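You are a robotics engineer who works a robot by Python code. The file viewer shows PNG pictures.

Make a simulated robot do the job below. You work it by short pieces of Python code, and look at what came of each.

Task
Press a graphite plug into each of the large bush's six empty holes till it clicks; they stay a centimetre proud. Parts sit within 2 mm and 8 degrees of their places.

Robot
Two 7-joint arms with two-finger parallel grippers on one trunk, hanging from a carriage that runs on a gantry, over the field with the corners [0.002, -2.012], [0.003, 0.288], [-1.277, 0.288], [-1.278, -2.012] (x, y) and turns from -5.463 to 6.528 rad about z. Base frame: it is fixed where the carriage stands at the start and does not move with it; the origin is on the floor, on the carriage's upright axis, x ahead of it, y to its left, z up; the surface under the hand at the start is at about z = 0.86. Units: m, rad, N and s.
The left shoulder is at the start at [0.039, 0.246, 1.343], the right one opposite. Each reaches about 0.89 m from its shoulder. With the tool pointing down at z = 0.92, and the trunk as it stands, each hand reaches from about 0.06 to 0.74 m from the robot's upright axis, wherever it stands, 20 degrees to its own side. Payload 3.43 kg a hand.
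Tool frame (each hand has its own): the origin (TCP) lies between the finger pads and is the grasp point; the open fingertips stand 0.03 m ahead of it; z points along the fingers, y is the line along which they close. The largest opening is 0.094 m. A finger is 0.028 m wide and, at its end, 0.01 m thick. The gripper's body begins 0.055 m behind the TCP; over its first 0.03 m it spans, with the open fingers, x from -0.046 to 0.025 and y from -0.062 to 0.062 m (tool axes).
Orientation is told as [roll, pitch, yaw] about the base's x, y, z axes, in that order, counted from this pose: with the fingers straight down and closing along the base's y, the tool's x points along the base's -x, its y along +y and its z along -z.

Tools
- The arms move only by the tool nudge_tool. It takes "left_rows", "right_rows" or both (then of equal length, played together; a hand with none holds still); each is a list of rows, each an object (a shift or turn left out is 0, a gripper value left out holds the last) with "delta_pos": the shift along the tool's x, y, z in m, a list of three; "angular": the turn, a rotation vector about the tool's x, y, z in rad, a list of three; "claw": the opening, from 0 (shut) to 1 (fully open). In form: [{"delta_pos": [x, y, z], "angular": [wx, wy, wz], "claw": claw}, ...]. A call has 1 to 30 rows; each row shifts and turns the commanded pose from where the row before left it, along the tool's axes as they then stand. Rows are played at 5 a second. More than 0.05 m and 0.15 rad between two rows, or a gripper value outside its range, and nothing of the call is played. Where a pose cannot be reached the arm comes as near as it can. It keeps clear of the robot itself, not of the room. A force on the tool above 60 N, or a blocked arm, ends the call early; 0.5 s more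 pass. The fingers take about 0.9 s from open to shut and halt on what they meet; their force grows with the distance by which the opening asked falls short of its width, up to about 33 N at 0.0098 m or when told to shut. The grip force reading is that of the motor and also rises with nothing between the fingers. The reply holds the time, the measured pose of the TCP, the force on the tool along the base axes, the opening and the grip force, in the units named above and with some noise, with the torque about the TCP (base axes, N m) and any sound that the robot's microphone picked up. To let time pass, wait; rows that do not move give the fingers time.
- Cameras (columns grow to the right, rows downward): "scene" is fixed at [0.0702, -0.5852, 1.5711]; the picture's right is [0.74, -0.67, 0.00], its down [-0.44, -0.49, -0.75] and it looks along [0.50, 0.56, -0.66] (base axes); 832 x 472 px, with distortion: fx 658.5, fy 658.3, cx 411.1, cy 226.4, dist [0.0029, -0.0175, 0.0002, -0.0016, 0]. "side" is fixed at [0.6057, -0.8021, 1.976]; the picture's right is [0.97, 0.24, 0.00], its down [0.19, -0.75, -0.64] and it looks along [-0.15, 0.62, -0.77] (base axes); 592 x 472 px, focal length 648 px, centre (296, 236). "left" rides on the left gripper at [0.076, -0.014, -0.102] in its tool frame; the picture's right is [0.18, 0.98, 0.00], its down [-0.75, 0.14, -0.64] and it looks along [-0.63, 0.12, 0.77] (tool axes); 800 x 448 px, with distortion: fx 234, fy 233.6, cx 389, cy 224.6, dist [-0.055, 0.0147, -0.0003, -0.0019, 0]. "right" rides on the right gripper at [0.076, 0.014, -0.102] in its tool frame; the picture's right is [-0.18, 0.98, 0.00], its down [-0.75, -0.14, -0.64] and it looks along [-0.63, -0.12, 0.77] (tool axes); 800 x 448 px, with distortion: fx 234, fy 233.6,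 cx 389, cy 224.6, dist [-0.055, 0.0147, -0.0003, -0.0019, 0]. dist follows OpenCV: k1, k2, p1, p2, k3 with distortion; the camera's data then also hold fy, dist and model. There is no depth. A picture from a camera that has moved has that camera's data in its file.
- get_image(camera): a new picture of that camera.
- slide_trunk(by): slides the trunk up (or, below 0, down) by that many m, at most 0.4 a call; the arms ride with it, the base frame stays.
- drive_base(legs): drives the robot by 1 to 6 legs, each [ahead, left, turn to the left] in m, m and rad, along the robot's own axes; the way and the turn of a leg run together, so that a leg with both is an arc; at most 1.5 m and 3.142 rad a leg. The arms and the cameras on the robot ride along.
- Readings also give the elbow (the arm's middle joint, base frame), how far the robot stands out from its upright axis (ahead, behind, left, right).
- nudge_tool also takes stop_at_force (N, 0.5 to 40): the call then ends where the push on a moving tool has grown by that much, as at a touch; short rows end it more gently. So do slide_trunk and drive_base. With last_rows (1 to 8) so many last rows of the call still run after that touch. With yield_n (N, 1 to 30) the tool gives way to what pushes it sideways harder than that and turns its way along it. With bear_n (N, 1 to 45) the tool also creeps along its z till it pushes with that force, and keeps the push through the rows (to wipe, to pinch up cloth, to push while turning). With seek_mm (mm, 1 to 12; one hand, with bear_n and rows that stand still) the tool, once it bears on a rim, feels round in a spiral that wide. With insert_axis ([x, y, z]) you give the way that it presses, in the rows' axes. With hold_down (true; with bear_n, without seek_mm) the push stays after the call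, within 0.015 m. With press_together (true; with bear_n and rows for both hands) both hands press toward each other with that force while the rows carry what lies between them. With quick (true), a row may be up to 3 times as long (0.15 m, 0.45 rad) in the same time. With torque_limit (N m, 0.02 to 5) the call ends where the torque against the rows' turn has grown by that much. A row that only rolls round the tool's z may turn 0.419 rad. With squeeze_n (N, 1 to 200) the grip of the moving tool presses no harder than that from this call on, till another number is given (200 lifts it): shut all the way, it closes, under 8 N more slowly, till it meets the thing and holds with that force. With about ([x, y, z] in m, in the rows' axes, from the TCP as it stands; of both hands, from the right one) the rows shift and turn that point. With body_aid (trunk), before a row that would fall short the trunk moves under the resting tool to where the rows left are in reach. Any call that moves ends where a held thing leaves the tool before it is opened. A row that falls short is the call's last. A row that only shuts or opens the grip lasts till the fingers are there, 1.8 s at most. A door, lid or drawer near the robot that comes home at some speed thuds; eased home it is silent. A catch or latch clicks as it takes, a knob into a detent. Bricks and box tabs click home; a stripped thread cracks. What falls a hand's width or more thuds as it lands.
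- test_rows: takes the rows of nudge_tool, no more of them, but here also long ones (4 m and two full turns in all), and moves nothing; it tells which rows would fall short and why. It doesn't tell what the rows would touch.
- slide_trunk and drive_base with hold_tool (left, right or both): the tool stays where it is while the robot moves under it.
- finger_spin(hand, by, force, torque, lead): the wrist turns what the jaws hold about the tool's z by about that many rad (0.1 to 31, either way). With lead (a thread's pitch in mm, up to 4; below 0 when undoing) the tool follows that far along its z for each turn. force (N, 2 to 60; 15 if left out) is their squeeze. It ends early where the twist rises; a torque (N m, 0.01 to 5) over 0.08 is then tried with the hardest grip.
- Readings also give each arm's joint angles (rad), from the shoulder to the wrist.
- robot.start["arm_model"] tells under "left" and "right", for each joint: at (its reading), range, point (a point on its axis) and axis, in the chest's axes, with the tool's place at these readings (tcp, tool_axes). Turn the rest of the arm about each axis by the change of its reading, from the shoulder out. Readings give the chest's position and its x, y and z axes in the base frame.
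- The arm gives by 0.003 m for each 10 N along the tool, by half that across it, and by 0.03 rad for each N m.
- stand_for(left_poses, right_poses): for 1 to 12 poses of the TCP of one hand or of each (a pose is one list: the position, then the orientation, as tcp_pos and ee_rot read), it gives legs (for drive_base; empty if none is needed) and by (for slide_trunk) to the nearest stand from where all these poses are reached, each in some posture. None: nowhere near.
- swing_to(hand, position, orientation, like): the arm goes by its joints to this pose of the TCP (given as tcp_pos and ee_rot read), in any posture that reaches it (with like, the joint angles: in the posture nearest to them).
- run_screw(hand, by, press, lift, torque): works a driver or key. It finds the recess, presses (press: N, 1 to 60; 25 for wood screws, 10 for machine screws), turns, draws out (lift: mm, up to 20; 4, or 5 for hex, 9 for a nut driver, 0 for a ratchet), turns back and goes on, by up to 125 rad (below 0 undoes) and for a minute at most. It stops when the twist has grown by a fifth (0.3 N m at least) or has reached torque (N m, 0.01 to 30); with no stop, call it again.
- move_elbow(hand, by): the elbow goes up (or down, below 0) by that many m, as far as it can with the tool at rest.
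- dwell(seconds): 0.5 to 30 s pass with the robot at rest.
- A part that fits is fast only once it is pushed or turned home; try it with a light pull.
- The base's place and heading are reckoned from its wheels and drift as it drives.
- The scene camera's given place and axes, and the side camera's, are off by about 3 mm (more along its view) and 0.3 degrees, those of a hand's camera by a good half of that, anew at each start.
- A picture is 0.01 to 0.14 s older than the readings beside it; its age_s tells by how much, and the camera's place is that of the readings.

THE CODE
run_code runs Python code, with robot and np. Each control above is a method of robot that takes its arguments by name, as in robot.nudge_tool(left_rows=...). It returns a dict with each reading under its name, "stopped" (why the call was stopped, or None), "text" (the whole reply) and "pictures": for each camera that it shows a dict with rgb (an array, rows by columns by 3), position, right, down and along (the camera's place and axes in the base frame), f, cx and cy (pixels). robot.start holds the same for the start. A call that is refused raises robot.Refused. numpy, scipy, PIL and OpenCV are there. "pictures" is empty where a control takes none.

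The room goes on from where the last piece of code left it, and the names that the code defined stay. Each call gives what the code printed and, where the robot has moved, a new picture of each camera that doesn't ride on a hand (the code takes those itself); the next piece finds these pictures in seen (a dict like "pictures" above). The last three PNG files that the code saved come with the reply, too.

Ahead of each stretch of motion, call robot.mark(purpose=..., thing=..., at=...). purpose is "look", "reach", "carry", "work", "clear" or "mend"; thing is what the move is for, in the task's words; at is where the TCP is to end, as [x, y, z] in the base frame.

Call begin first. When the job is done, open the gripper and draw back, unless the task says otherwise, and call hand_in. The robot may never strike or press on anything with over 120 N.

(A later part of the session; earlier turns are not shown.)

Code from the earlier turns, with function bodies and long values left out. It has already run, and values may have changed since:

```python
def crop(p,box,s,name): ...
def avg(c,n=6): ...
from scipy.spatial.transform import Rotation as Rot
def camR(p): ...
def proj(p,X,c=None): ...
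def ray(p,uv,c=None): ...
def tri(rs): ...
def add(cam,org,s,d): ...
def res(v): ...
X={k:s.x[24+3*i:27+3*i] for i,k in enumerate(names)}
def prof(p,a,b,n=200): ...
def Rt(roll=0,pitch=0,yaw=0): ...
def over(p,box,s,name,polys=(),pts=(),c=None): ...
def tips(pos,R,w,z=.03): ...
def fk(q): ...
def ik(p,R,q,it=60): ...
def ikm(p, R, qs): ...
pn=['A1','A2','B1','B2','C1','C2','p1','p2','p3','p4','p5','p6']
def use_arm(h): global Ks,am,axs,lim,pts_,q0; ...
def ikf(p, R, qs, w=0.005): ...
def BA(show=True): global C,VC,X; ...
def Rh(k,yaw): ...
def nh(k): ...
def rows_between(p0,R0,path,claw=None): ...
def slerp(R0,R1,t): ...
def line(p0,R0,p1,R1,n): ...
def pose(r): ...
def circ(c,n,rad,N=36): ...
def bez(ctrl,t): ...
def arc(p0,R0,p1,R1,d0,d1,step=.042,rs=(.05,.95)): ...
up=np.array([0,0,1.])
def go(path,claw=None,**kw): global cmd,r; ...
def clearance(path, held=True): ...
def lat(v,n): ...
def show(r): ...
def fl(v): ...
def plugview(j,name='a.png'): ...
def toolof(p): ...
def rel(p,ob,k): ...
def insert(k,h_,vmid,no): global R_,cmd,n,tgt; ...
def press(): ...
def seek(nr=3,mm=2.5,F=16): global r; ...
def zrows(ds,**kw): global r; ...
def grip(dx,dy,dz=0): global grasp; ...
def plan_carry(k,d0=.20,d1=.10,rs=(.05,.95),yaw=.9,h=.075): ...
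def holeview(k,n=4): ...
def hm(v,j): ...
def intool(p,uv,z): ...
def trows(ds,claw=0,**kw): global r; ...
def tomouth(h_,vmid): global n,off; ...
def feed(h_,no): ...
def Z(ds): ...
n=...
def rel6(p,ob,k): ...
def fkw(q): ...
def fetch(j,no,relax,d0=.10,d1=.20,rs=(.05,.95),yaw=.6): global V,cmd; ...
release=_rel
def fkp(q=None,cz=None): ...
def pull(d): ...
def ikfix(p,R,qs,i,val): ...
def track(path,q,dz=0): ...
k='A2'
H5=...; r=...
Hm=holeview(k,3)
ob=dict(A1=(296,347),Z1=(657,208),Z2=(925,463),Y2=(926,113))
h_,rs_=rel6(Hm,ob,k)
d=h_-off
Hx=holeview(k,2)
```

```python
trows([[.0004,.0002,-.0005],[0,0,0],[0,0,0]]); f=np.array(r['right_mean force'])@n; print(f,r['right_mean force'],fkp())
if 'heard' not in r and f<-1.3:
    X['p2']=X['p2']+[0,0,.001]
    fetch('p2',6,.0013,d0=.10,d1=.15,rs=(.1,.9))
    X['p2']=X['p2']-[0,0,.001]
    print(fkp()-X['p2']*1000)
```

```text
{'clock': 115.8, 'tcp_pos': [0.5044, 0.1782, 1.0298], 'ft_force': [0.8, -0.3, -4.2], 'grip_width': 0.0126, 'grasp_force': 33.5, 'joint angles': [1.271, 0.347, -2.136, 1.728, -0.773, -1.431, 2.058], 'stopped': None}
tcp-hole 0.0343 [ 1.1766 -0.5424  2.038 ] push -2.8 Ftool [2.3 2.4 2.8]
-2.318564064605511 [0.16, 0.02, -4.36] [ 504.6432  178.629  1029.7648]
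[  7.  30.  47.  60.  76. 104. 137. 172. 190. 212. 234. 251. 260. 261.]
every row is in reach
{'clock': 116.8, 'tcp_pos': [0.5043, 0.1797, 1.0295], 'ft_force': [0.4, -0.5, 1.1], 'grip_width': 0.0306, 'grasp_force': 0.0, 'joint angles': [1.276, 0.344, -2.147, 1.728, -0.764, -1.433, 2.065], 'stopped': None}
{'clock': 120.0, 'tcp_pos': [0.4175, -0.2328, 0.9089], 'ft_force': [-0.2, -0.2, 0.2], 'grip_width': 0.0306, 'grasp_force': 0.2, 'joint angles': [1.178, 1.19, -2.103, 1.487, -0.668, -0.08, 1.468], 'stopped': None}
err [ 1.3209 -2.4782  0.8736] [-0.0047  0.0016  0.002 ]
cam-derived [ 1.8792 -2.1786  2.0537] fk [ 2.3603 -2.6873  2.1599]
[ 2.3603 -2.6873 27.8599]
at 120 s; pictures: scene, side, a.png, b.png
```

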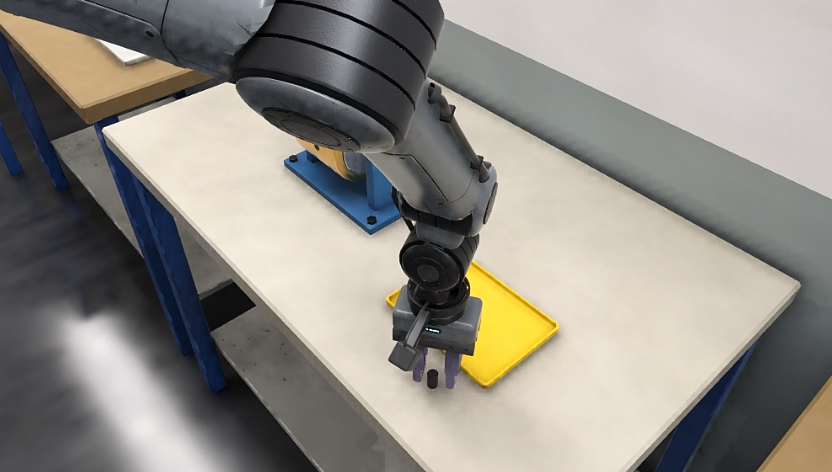

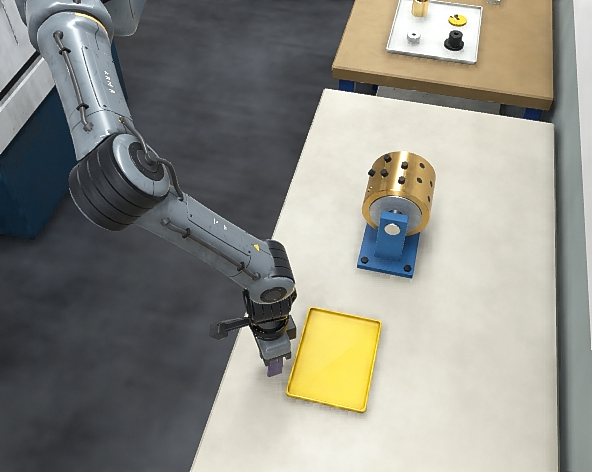

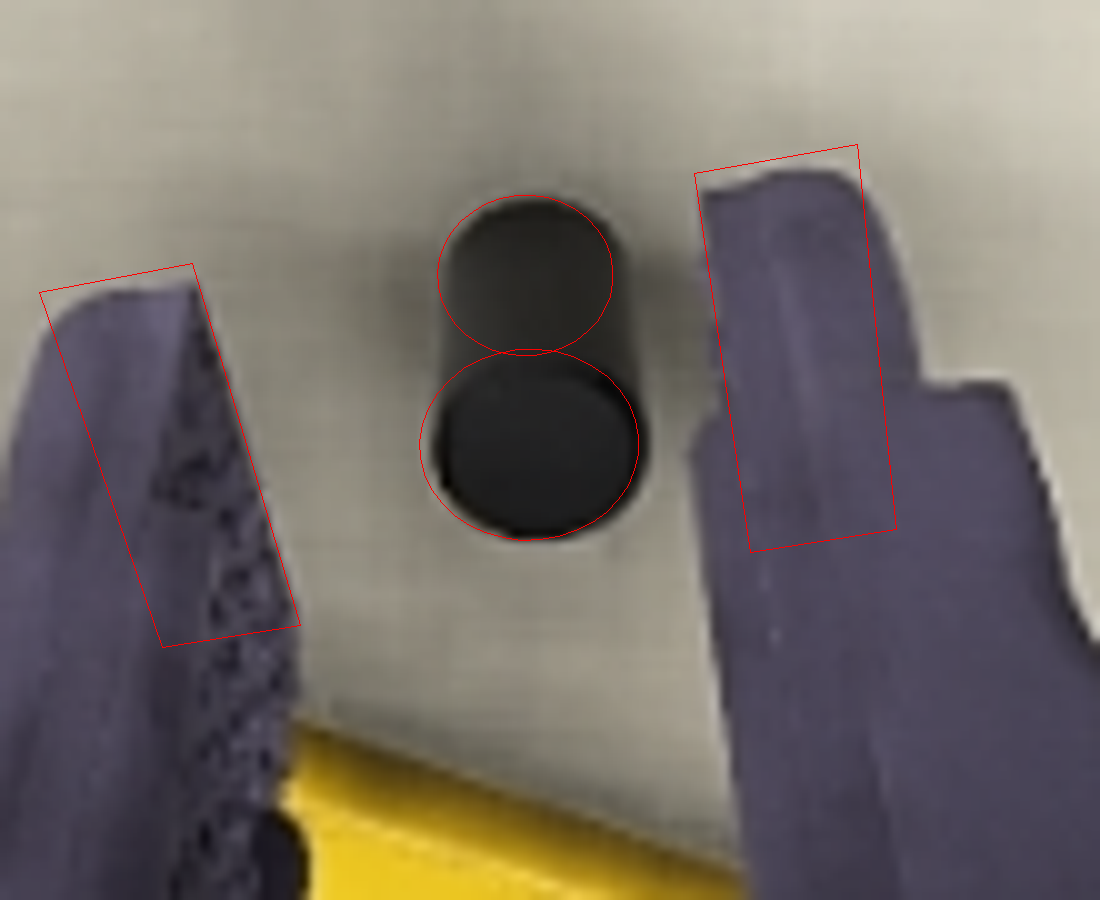

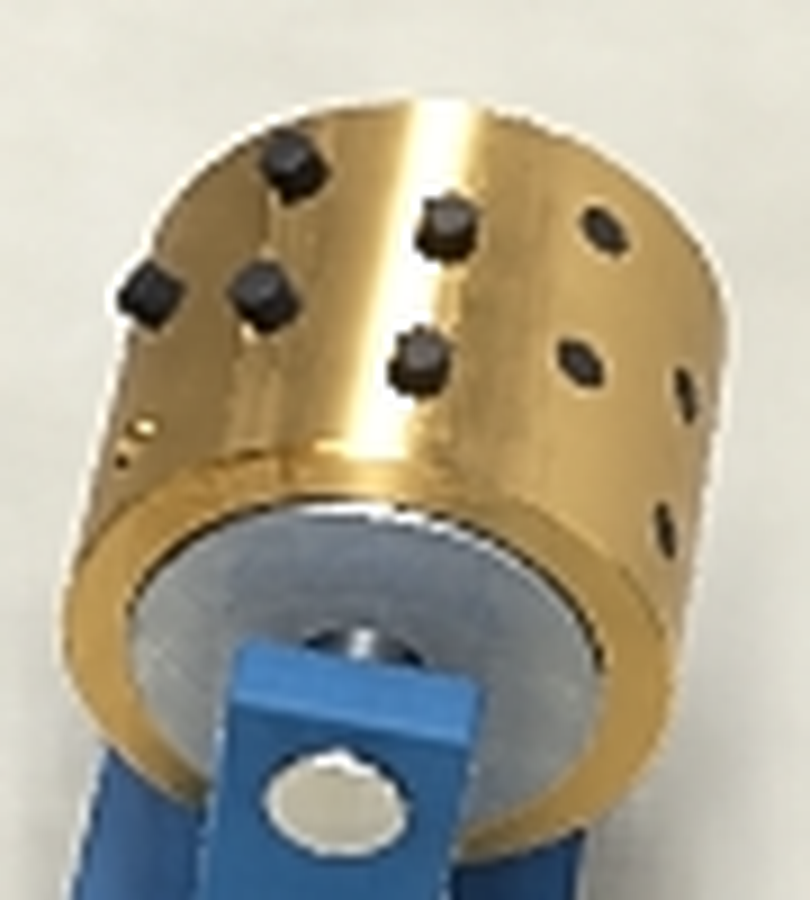

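```python
k='A1'; cmd=pose(r)
kw=dict(d0=.15,d1=.06,rs=(.1,.95),h=.076)
if plan_carry(k,**kw) and grip(.0002,.0038,.002):
    gh=(fkp()-X['p2']*1000); print('grip6',gh); cmd=pose(r)
    robot.mark(purpose='carry',thing='graphite plug 6',at=fl(X[k]+nh(k)*.053))
    path=plan_carry(k,**kw)
    if path:
        go(path,0); H6=holeview(k)
```

```text
[261. 254. 240. 219. 200. 182. 150. 118.  90.  60.  43.  30.  18.]
every row is in reach
{'clock': 120.6, 'tcp_pos': [0.4159, -0.2295, 0.9078], 'ft_force': [-0.2, 0.1, 0.3], 'grip_width': 0.0125, 'grasp_force': 32.5, 'joint angles': [1.173, 1.189, -2.103, 1.496, -0.665, -0.091, 1.475], 'stopped': None}
err [0.72   0.2908 0.9106] [0. 0. 0.]
grip6 [-0.4727 -0.1196 26.2868]
[260. 252. 238. 218. 199. 182. 149. 118.  90.  60.  43.  30.  18.]
every row is in reach
{'clock': 124.1, 'tcp_pos': [0.4658, 0.1347, 1.0487], 'ft_force': [0.1, -0.6, 0.4], 'grip_width': 0.0125, 'grasp_force': 32.9, 'joint angles': [1.361, 0.508, -2.384, 1.983, 0.117, -1.527, 1.356], 'stopped': None}
err [-1.2982  0.1158  0.0818] [-0.0005  0.0053 -0.002 ]
at 124 s; pictures: scene, side, a.png, b.png
```

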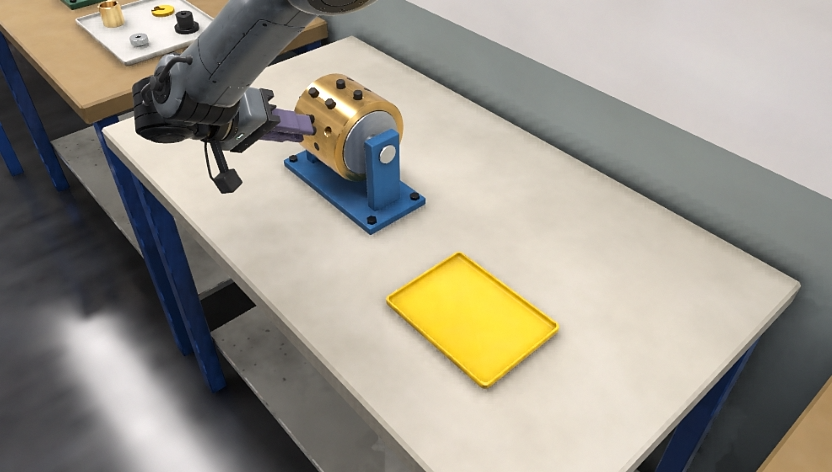

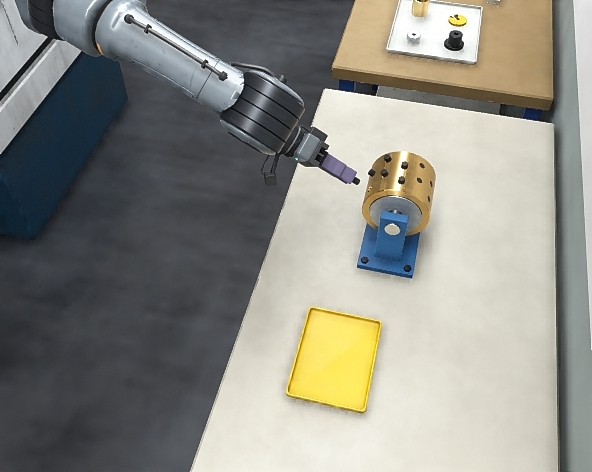

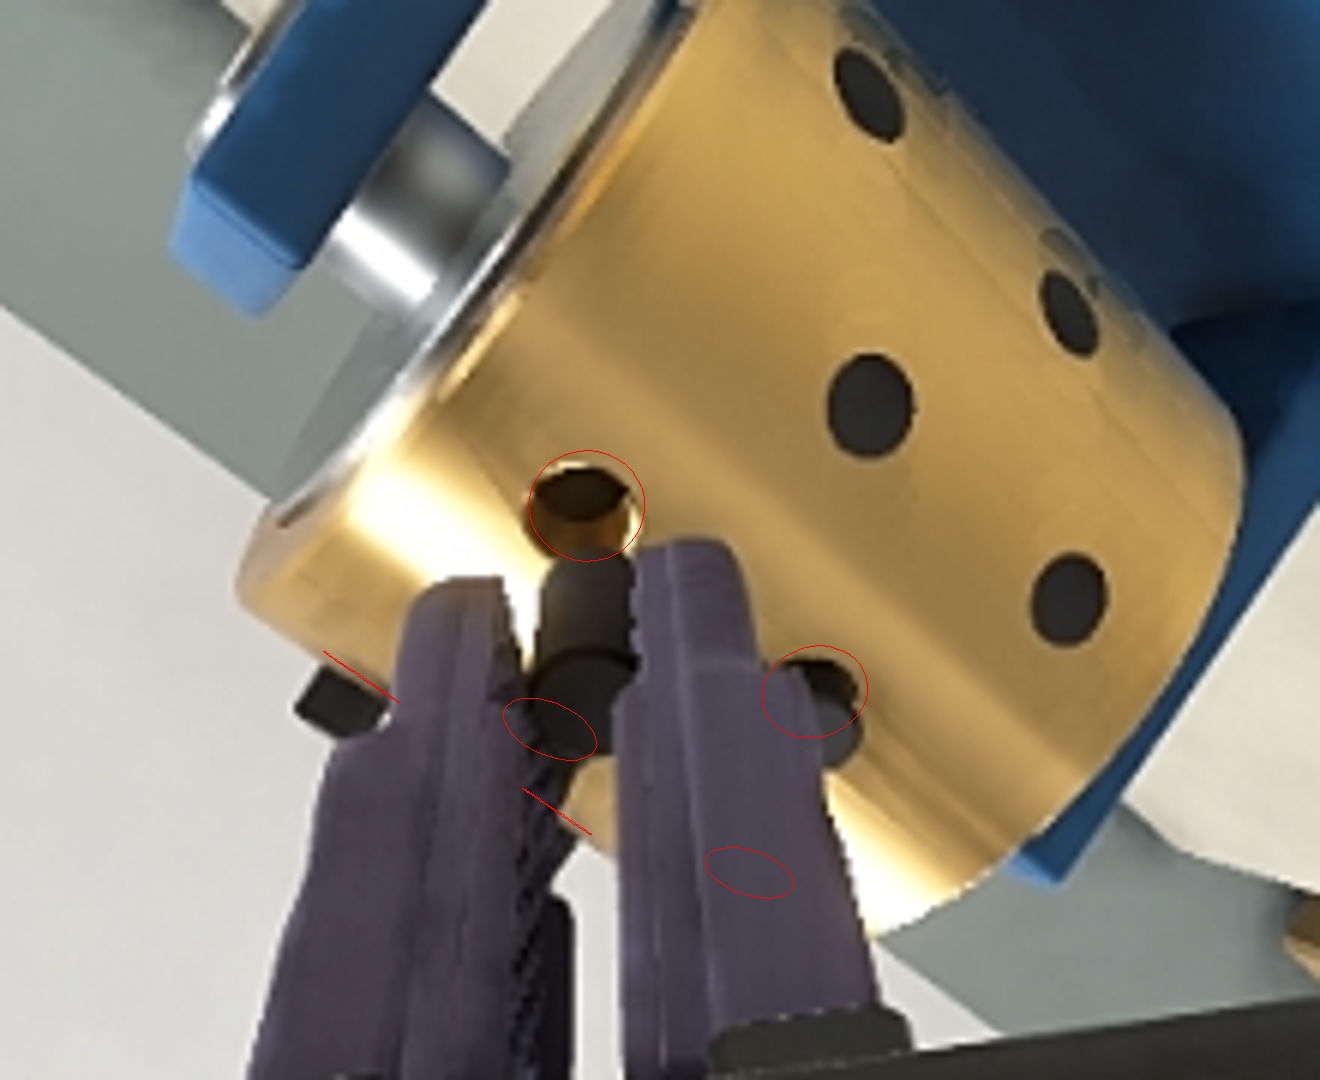

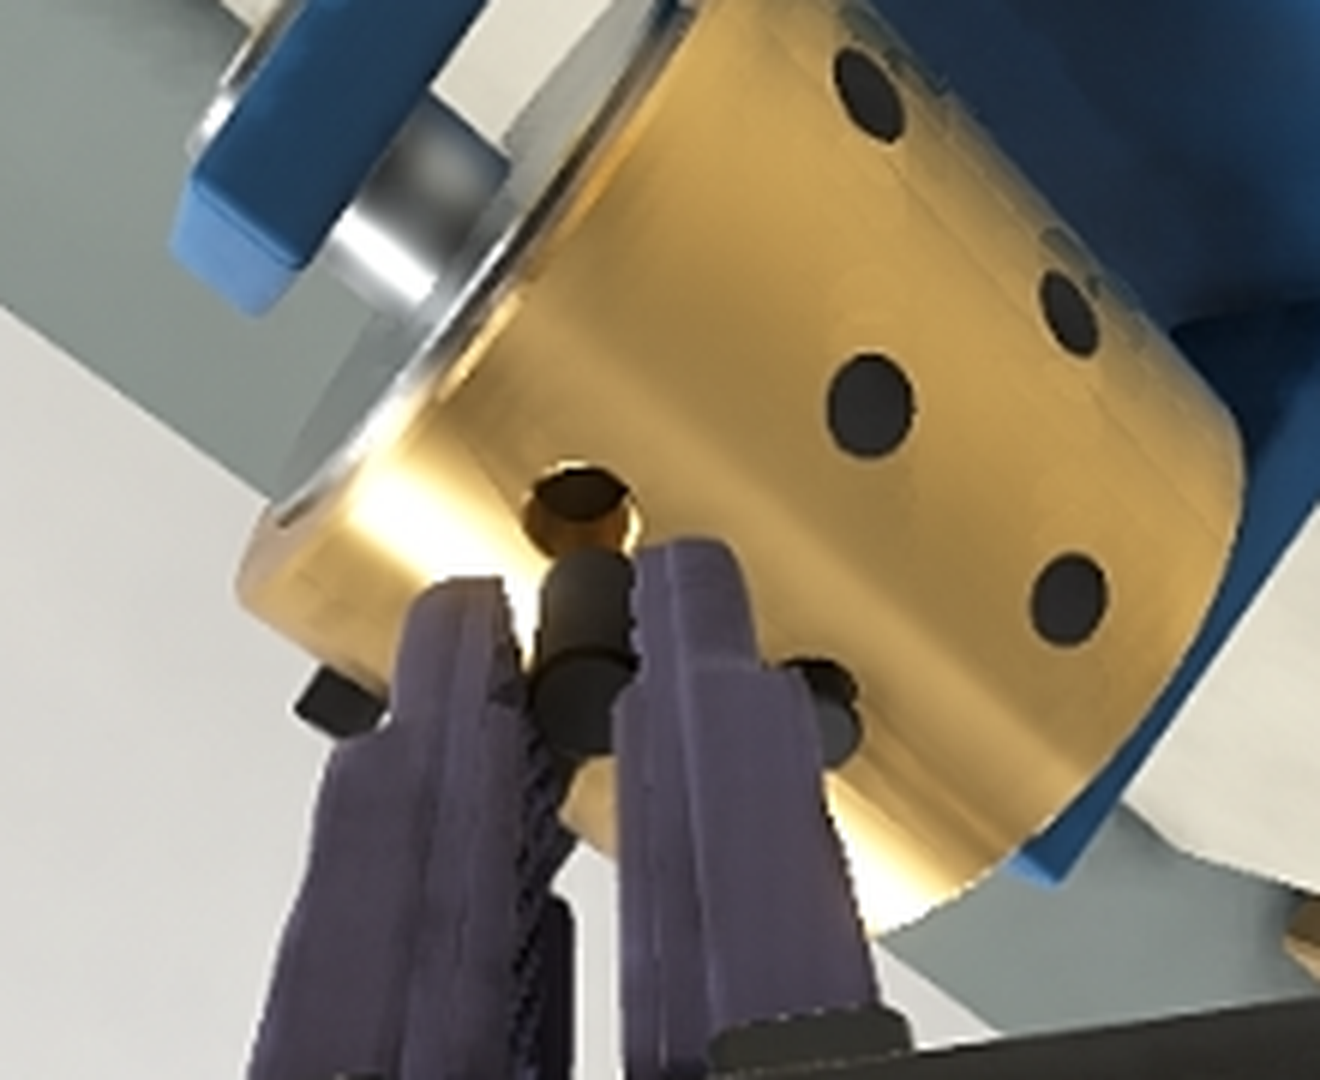

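```python
ob=dict(A1=(581,517),Z1=(870,406),Z2=(1070,599),Y1=(870,95),Y2=(1069,313))
h_,rs_=rel6(H6,ob,k); print(h_,rs_)
tomouth(h_-[0,0,.0023],662)
Hm=holeview(k,3)
```

```text
[-0.002  -0.0017  0.0773] [-0.   0.3  0.3 -0.3  0.  -0.2 -0.6 -0.3  0.4  0.4]
move [-1.2818 -1.9041 23.5347]
{'clock': 125.7, 'tcp_pos': [0.4887, 0.1338, 1.0388], 'ft_force': [0.1, 0.1, -0.6], 'grip_width': 0.0125, 'grasp_force': 32.9, 'joint angles': [1.349, 0.504, -2.375, 1.911, 0.119, -1.47, 1.353], 'stopped': None}
tcp-hole 0.0524 [ 1.149  -0.7842  1.9902] push -0.4 Ftool [0.2 0.4 0.4]
at 126 s; pictures: scene, side, a.png, b.png
```

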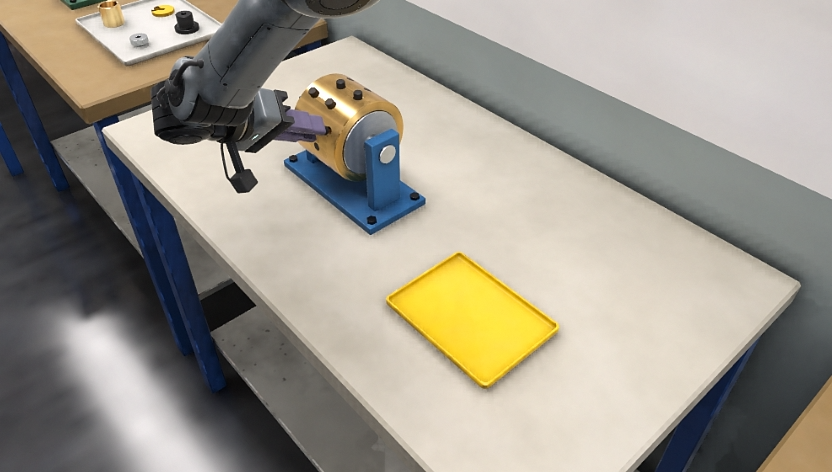

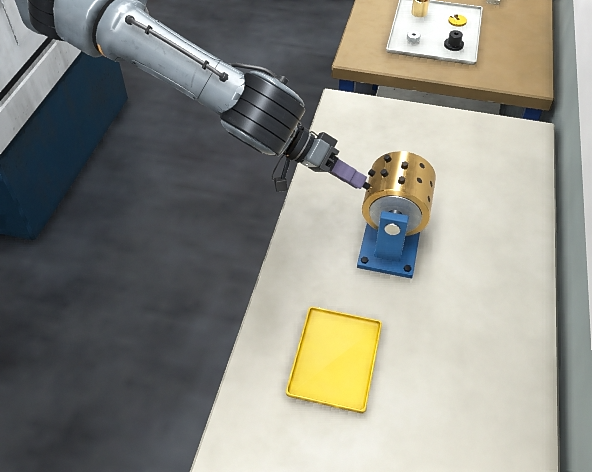

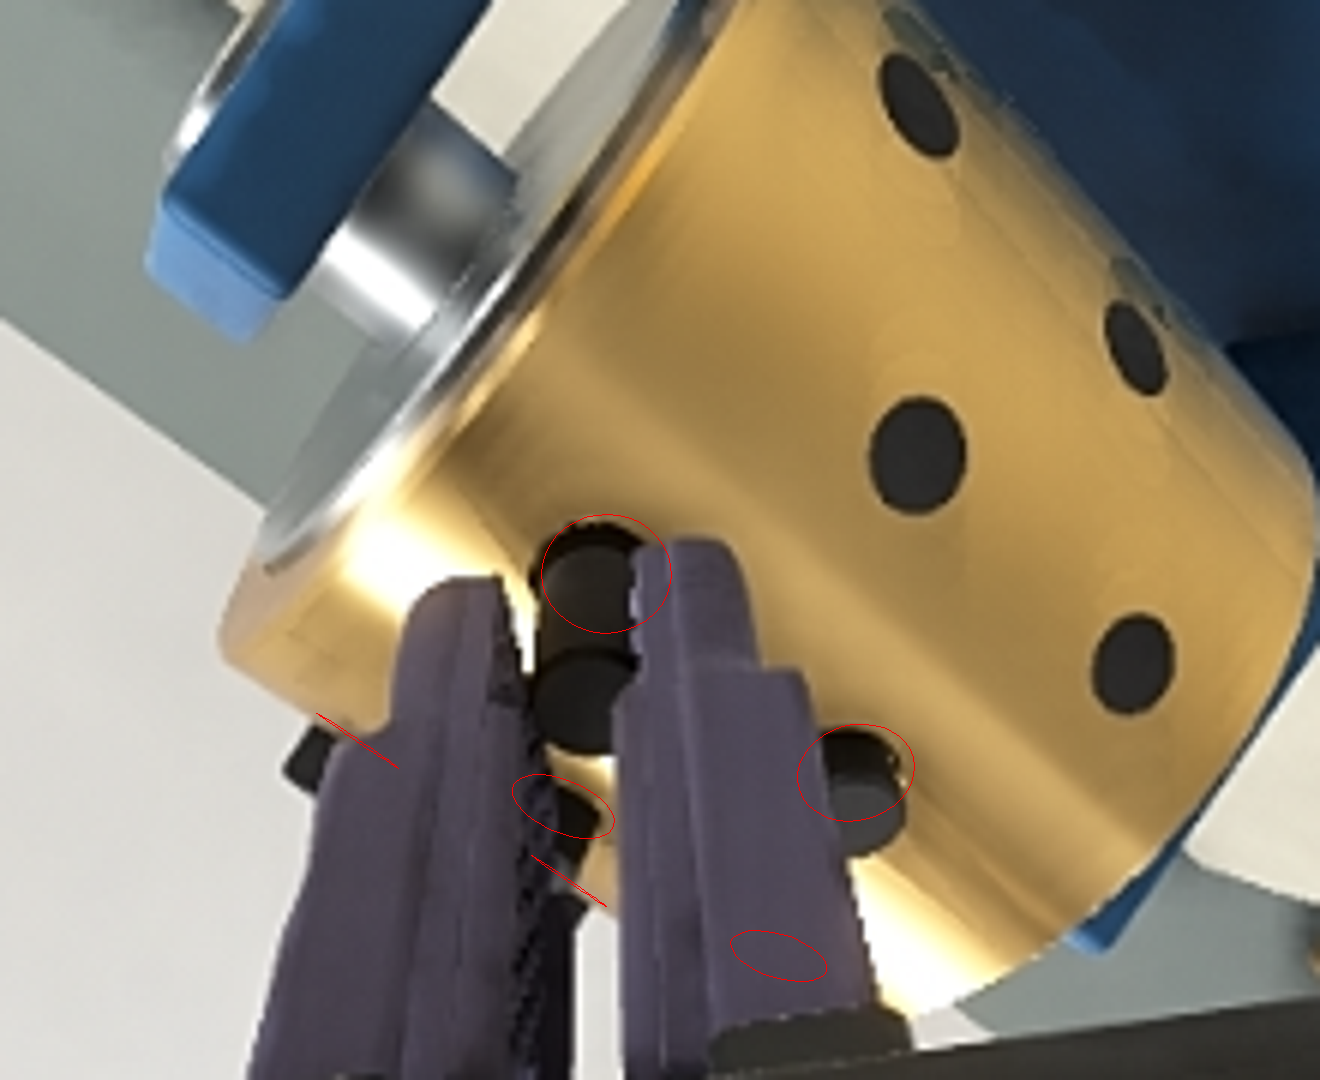

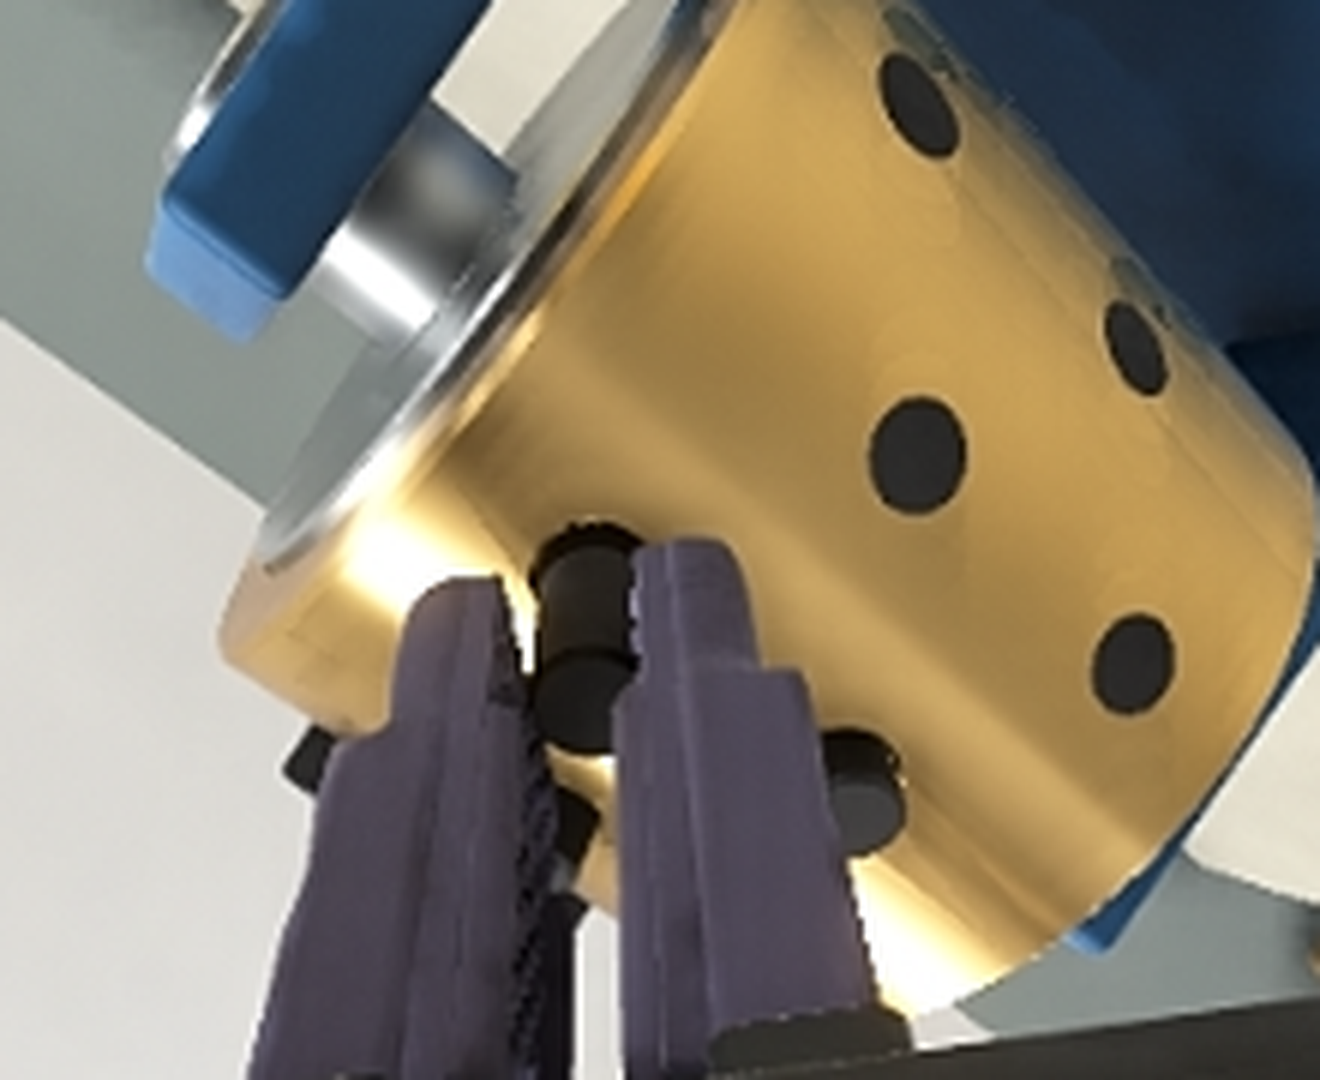

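```python
ob=dict(Z1=(918,455),Z2=(1133,664),Y1=(919,105),Y2=(1136,348))
h_,rs_=rel6(Hm,ob,k); d=h_-off; print(d*1000,rs_)
robot.mark(purpose='work',thing='graphite plug 6',at=fl(X[k]+n*.035))
if np.hypot(d[0],d[1])>.0007: trows([[d[0]*.9,d[1]*.9,.0015]])
seek(F=18); print(fkp(),pose(r)[1].T@np.array(r['right_ft_force']))
```

```text
[0.9128 0.2341 1.9127] [ 0.2 -0.2  0.5  0.  -0.5  0.1 -0.   0.1]
{'clock': 126.1, 'tcp_pos': [0.4886, 0.1337, 1.0365], 'ft_force': [0.4, -0.2, 0.2], 'grip_width': 0.0125, 'grasp_force': 32.9, 'joint angles': [1.349, 0.503, -2.379, 1.906, 0.119, -1.464, 1.354], 'stopped': None}
tcp-hole 0.0513 [ 0.1281 -0.8842  0.2219] push -0.2 Ftool [-0.1 -0.4  0.2]
{'clock': 129.3, 'tcp_pos': [0.5039, 0.1351, 1.0291], 'ft_force': [-3.0, -0.6, -2.0], 'grip_width': 0.0125, 'grasp_force': 32.9, 'joint angles': [1.321, 0.503, -2.346, 1.845, 0.113, -1.429, 1.335], 'heard': 'snap', 'stopped': 'stopped in row 3 (right hand): it sank and bears again, or is held from two sides; the commanded pose is now the measured one'}
  >> the right tool went since the first touch: [0.013, 0.0006, -0.0069]
  >> stopped in row 3 (right hand): it sank and bears again, or is held from two sides; the commanded pose is now the measured one
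tcp-hole 0.03436959588876566 [0.7488 0.5158 1.297 ] push 1.5980762113533158
[ 504.962   134.4551 1028.3883] [ 2.4932  2.1367 -1.6058]
at 129 s; pictures: scene, side
```

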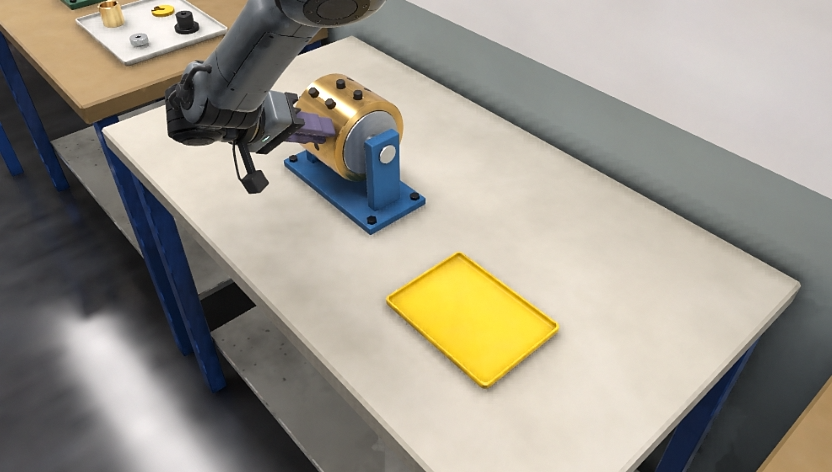

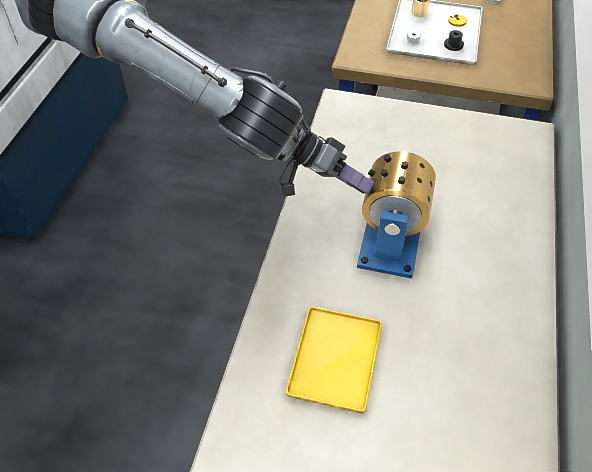

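```python
trows([[.0004,.0004,-.0013],[0,0,0],[0,0,0]]); f=np.array(r['right_mean force'])@n; print(f,r['right_mean force'],fkp())
```

```text
{'clock': 130.0, 'tcp_pos': [0.5039, 0.1351, 1.0291], 'ft_force': [-0.9, -0.6, -4.2], 'grip_width': 0.0125, 'grasp_force': 33.1, 'joint angles': [1.323, 0.501, -2.349, 1.845, 0.115, -1.429, 1.337], 'stopped': None}
tcp-hole 0.0344 [0.7488 0.5158 1.297 ] push -1.3 Ftool [3.  2.8 1.3]
-2.6961215932167732 [0.85, -0.25, -3.92] [ 505.0233  134.8597 1028.7158]
at 130 s; pictures: scene, side
```

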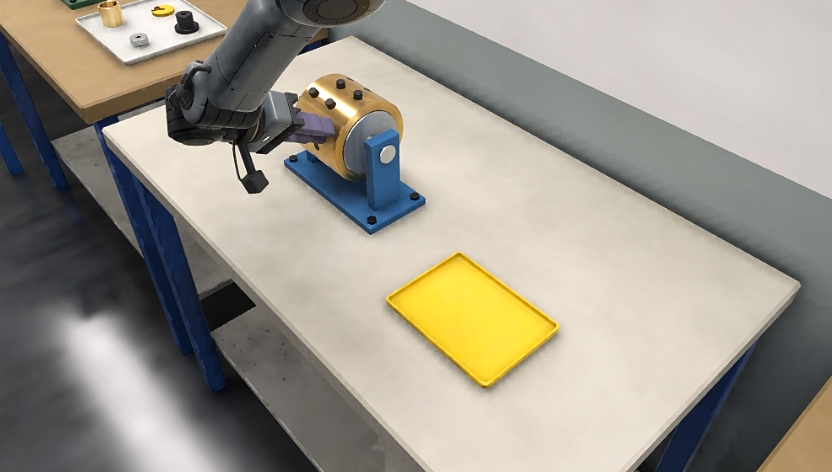

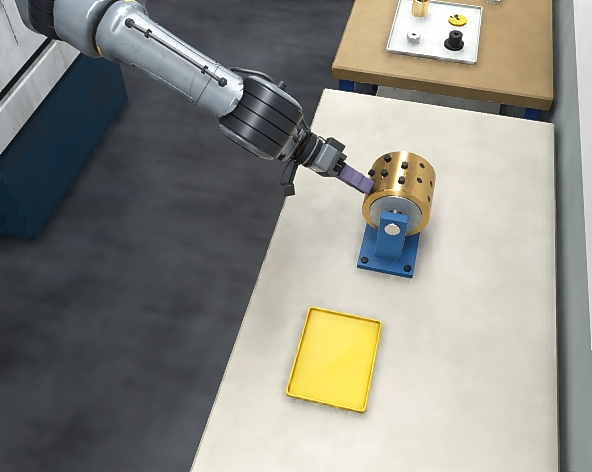

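```python
cmd=pose(r); R1=Rot.from_euler('y',-.85).as_matrix()@Rt(0,0,.9); g=cmd[0]+n*.11+[0,0,.03]
path=arc(*cmd,g,R1,n*.05,-(n+up*.6)*.03,step=.035,rs=(.25,1))
t=robot.test_rows(right_rows=rows_between(*cmd,path))['text']; print(t,len(path),clearance(path,False))
print(track(path,np.array(r['right_joint angles']),.131).round(2))
if 'every row' in t and release(6,.0013):
    path=arc(*cmd,g,R1,n*.05,-(n+up*.6)*.03,step=.035,rs=(.25,1))
    robot.mark(purpose='clear',thing='large bush',at=fl(g))
    go(path,([.32,.32,.6]+[1]*10)[:len(path)])
    F={c:avg(c,6) for c in ['scene','side','right']}
    tops=[circ(X[j]+nh(j)*.0092,nh(j),.0066) for j in pn[:6]]
    over(F['scene'],(290,68,380,148),13,'a.png',tops,c=VC['scene'])
    over(F['side'],(355,145,425,205),16,'b.png',tops,c=VC['side'])
    crop(F['right'],(280,60,500,240),6,'c.png')
```

```text
every row is in reach 6 [  4.  27.  58.  87. 109. 120.]
[[ 1.33  0.5  -2.35  1.88  0.09 -1.46  1.37  0.  ]
 [ 1.34  0.51 -2.35  1.95  0.04 -1.52  1.4   0.  ]
 [ 1.29  0.61 -2.22  2.07  0.02 -1.54  1.29  0.  ]
 [ 1.19  0.71 -2.06  2.17  0.04 -1.57  1.13  0.01]
 [ 1.08  0.77 -1.93  2.25  0.09 -1.6   0.96  0.01]
 [ 1.03  0.79 -1.87  2.28  0.13 -1.62  0.88  0.  ]]
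{'clock': 130.9, 'tcp_pos': [0.5058, 0.1342, 1.0289], 'ft_force': [0.1, 0.1, 0.2], 'grip_width': 0.0303, 'grasp_force': 0.1, 'joint angles': [1.321, 0.503, -2.346, 1.841, 0.113, -1.426, 1.335], 'stopped': None}
{'clock': 132.7, 'tcp_pos': [0.408, 0.1355, 1.1136], 'ft_force': [-0.3, 0.3, -1.0], 'grip_width': 0.0939, 'grasp_force': 0.0, 'joint angles': [1.042, 0.789, -1.881, 2.285, 0.145, -1.623, 0.876], 'stopped': None}
err [-0.6372  0.4    -0.5   ] [ 0.0003 -0.0039 -0.0031]
at 133 s; pictures: scene, side, a.png, b.png, c.png
```

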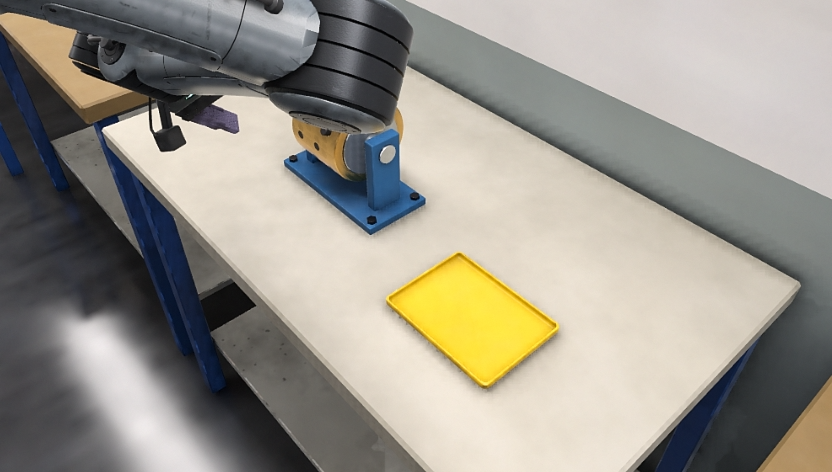

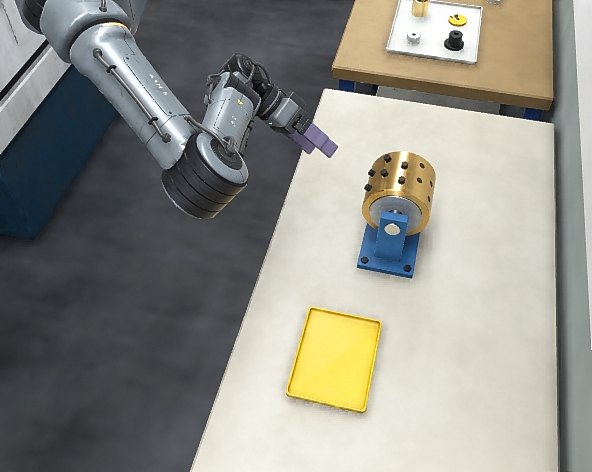

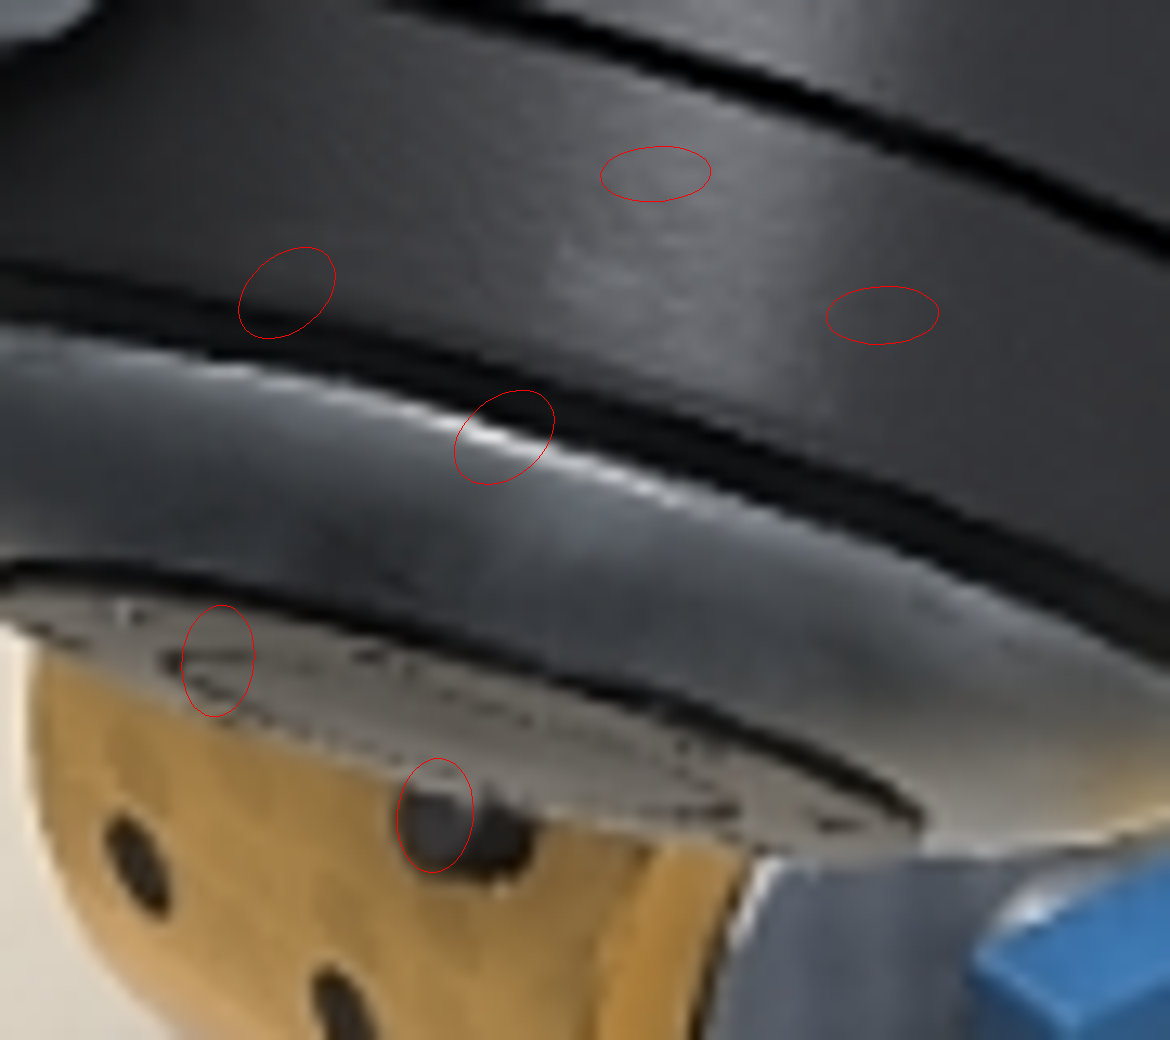

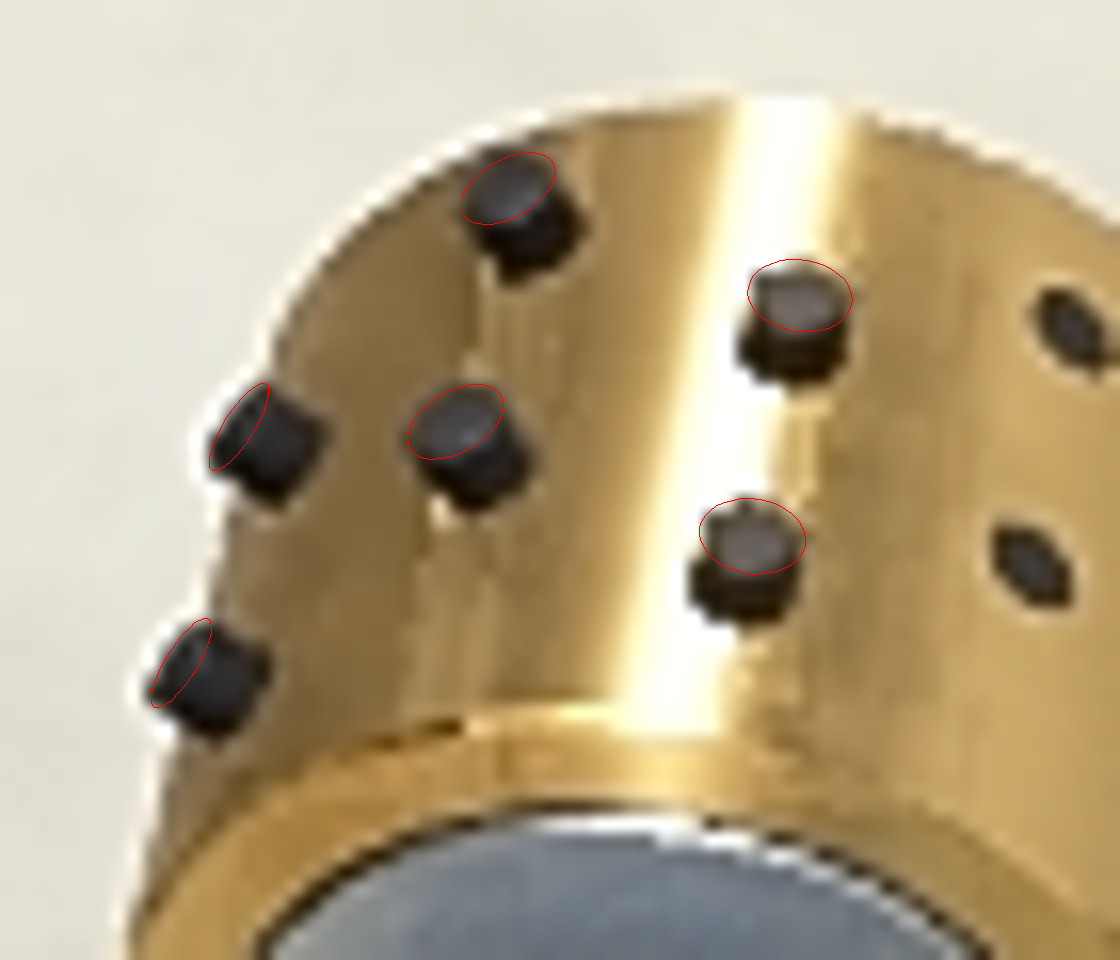

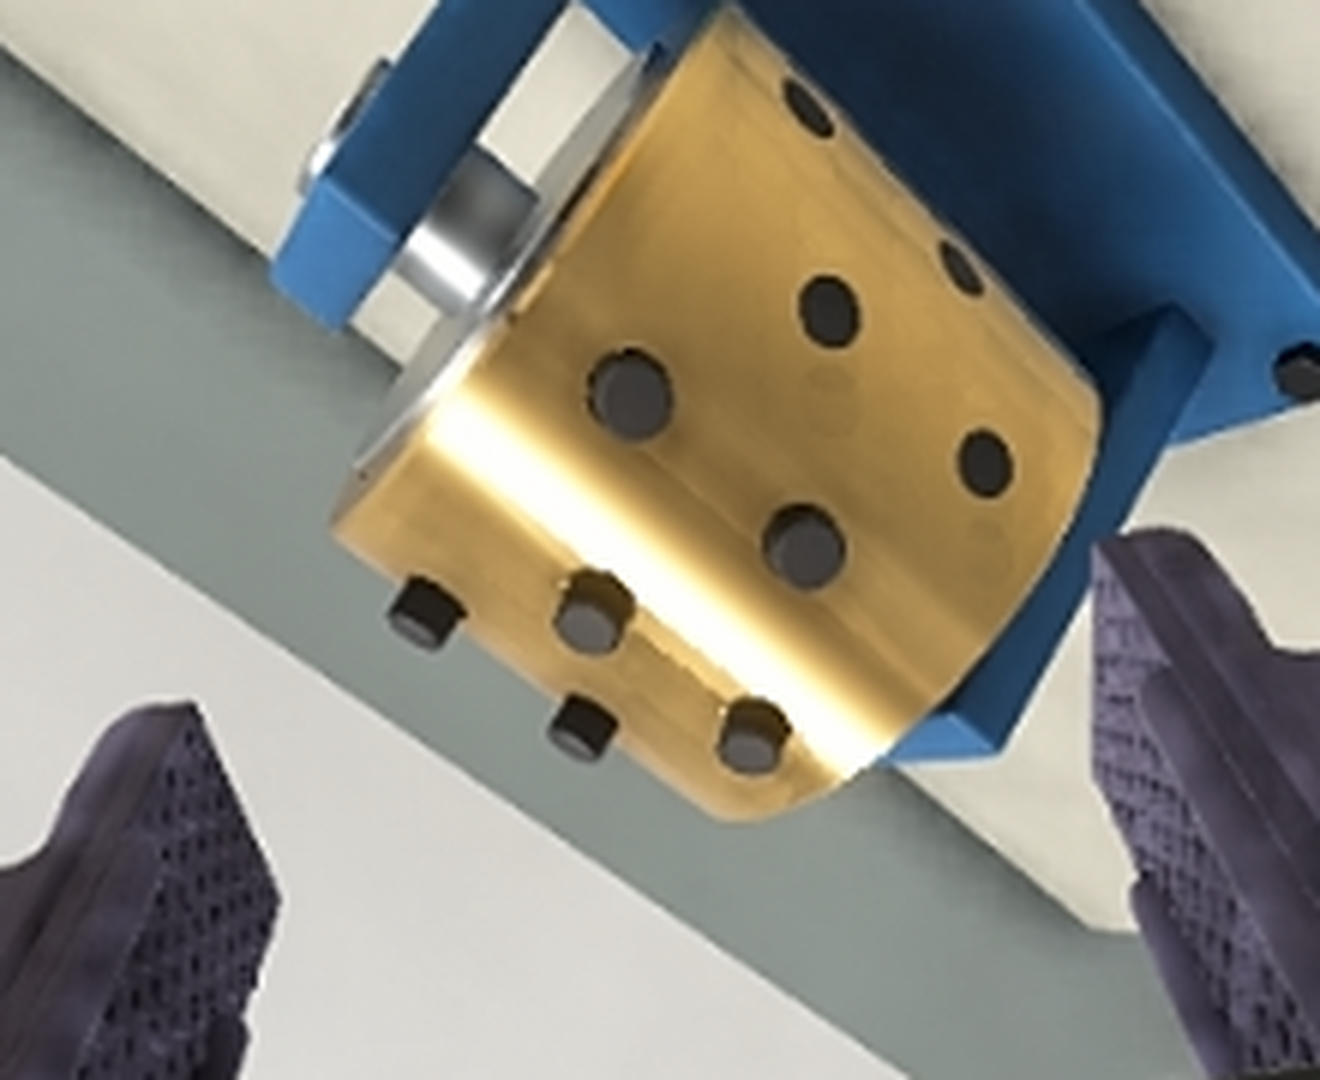

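Request:
hand_in()

```text
Handed in.
```

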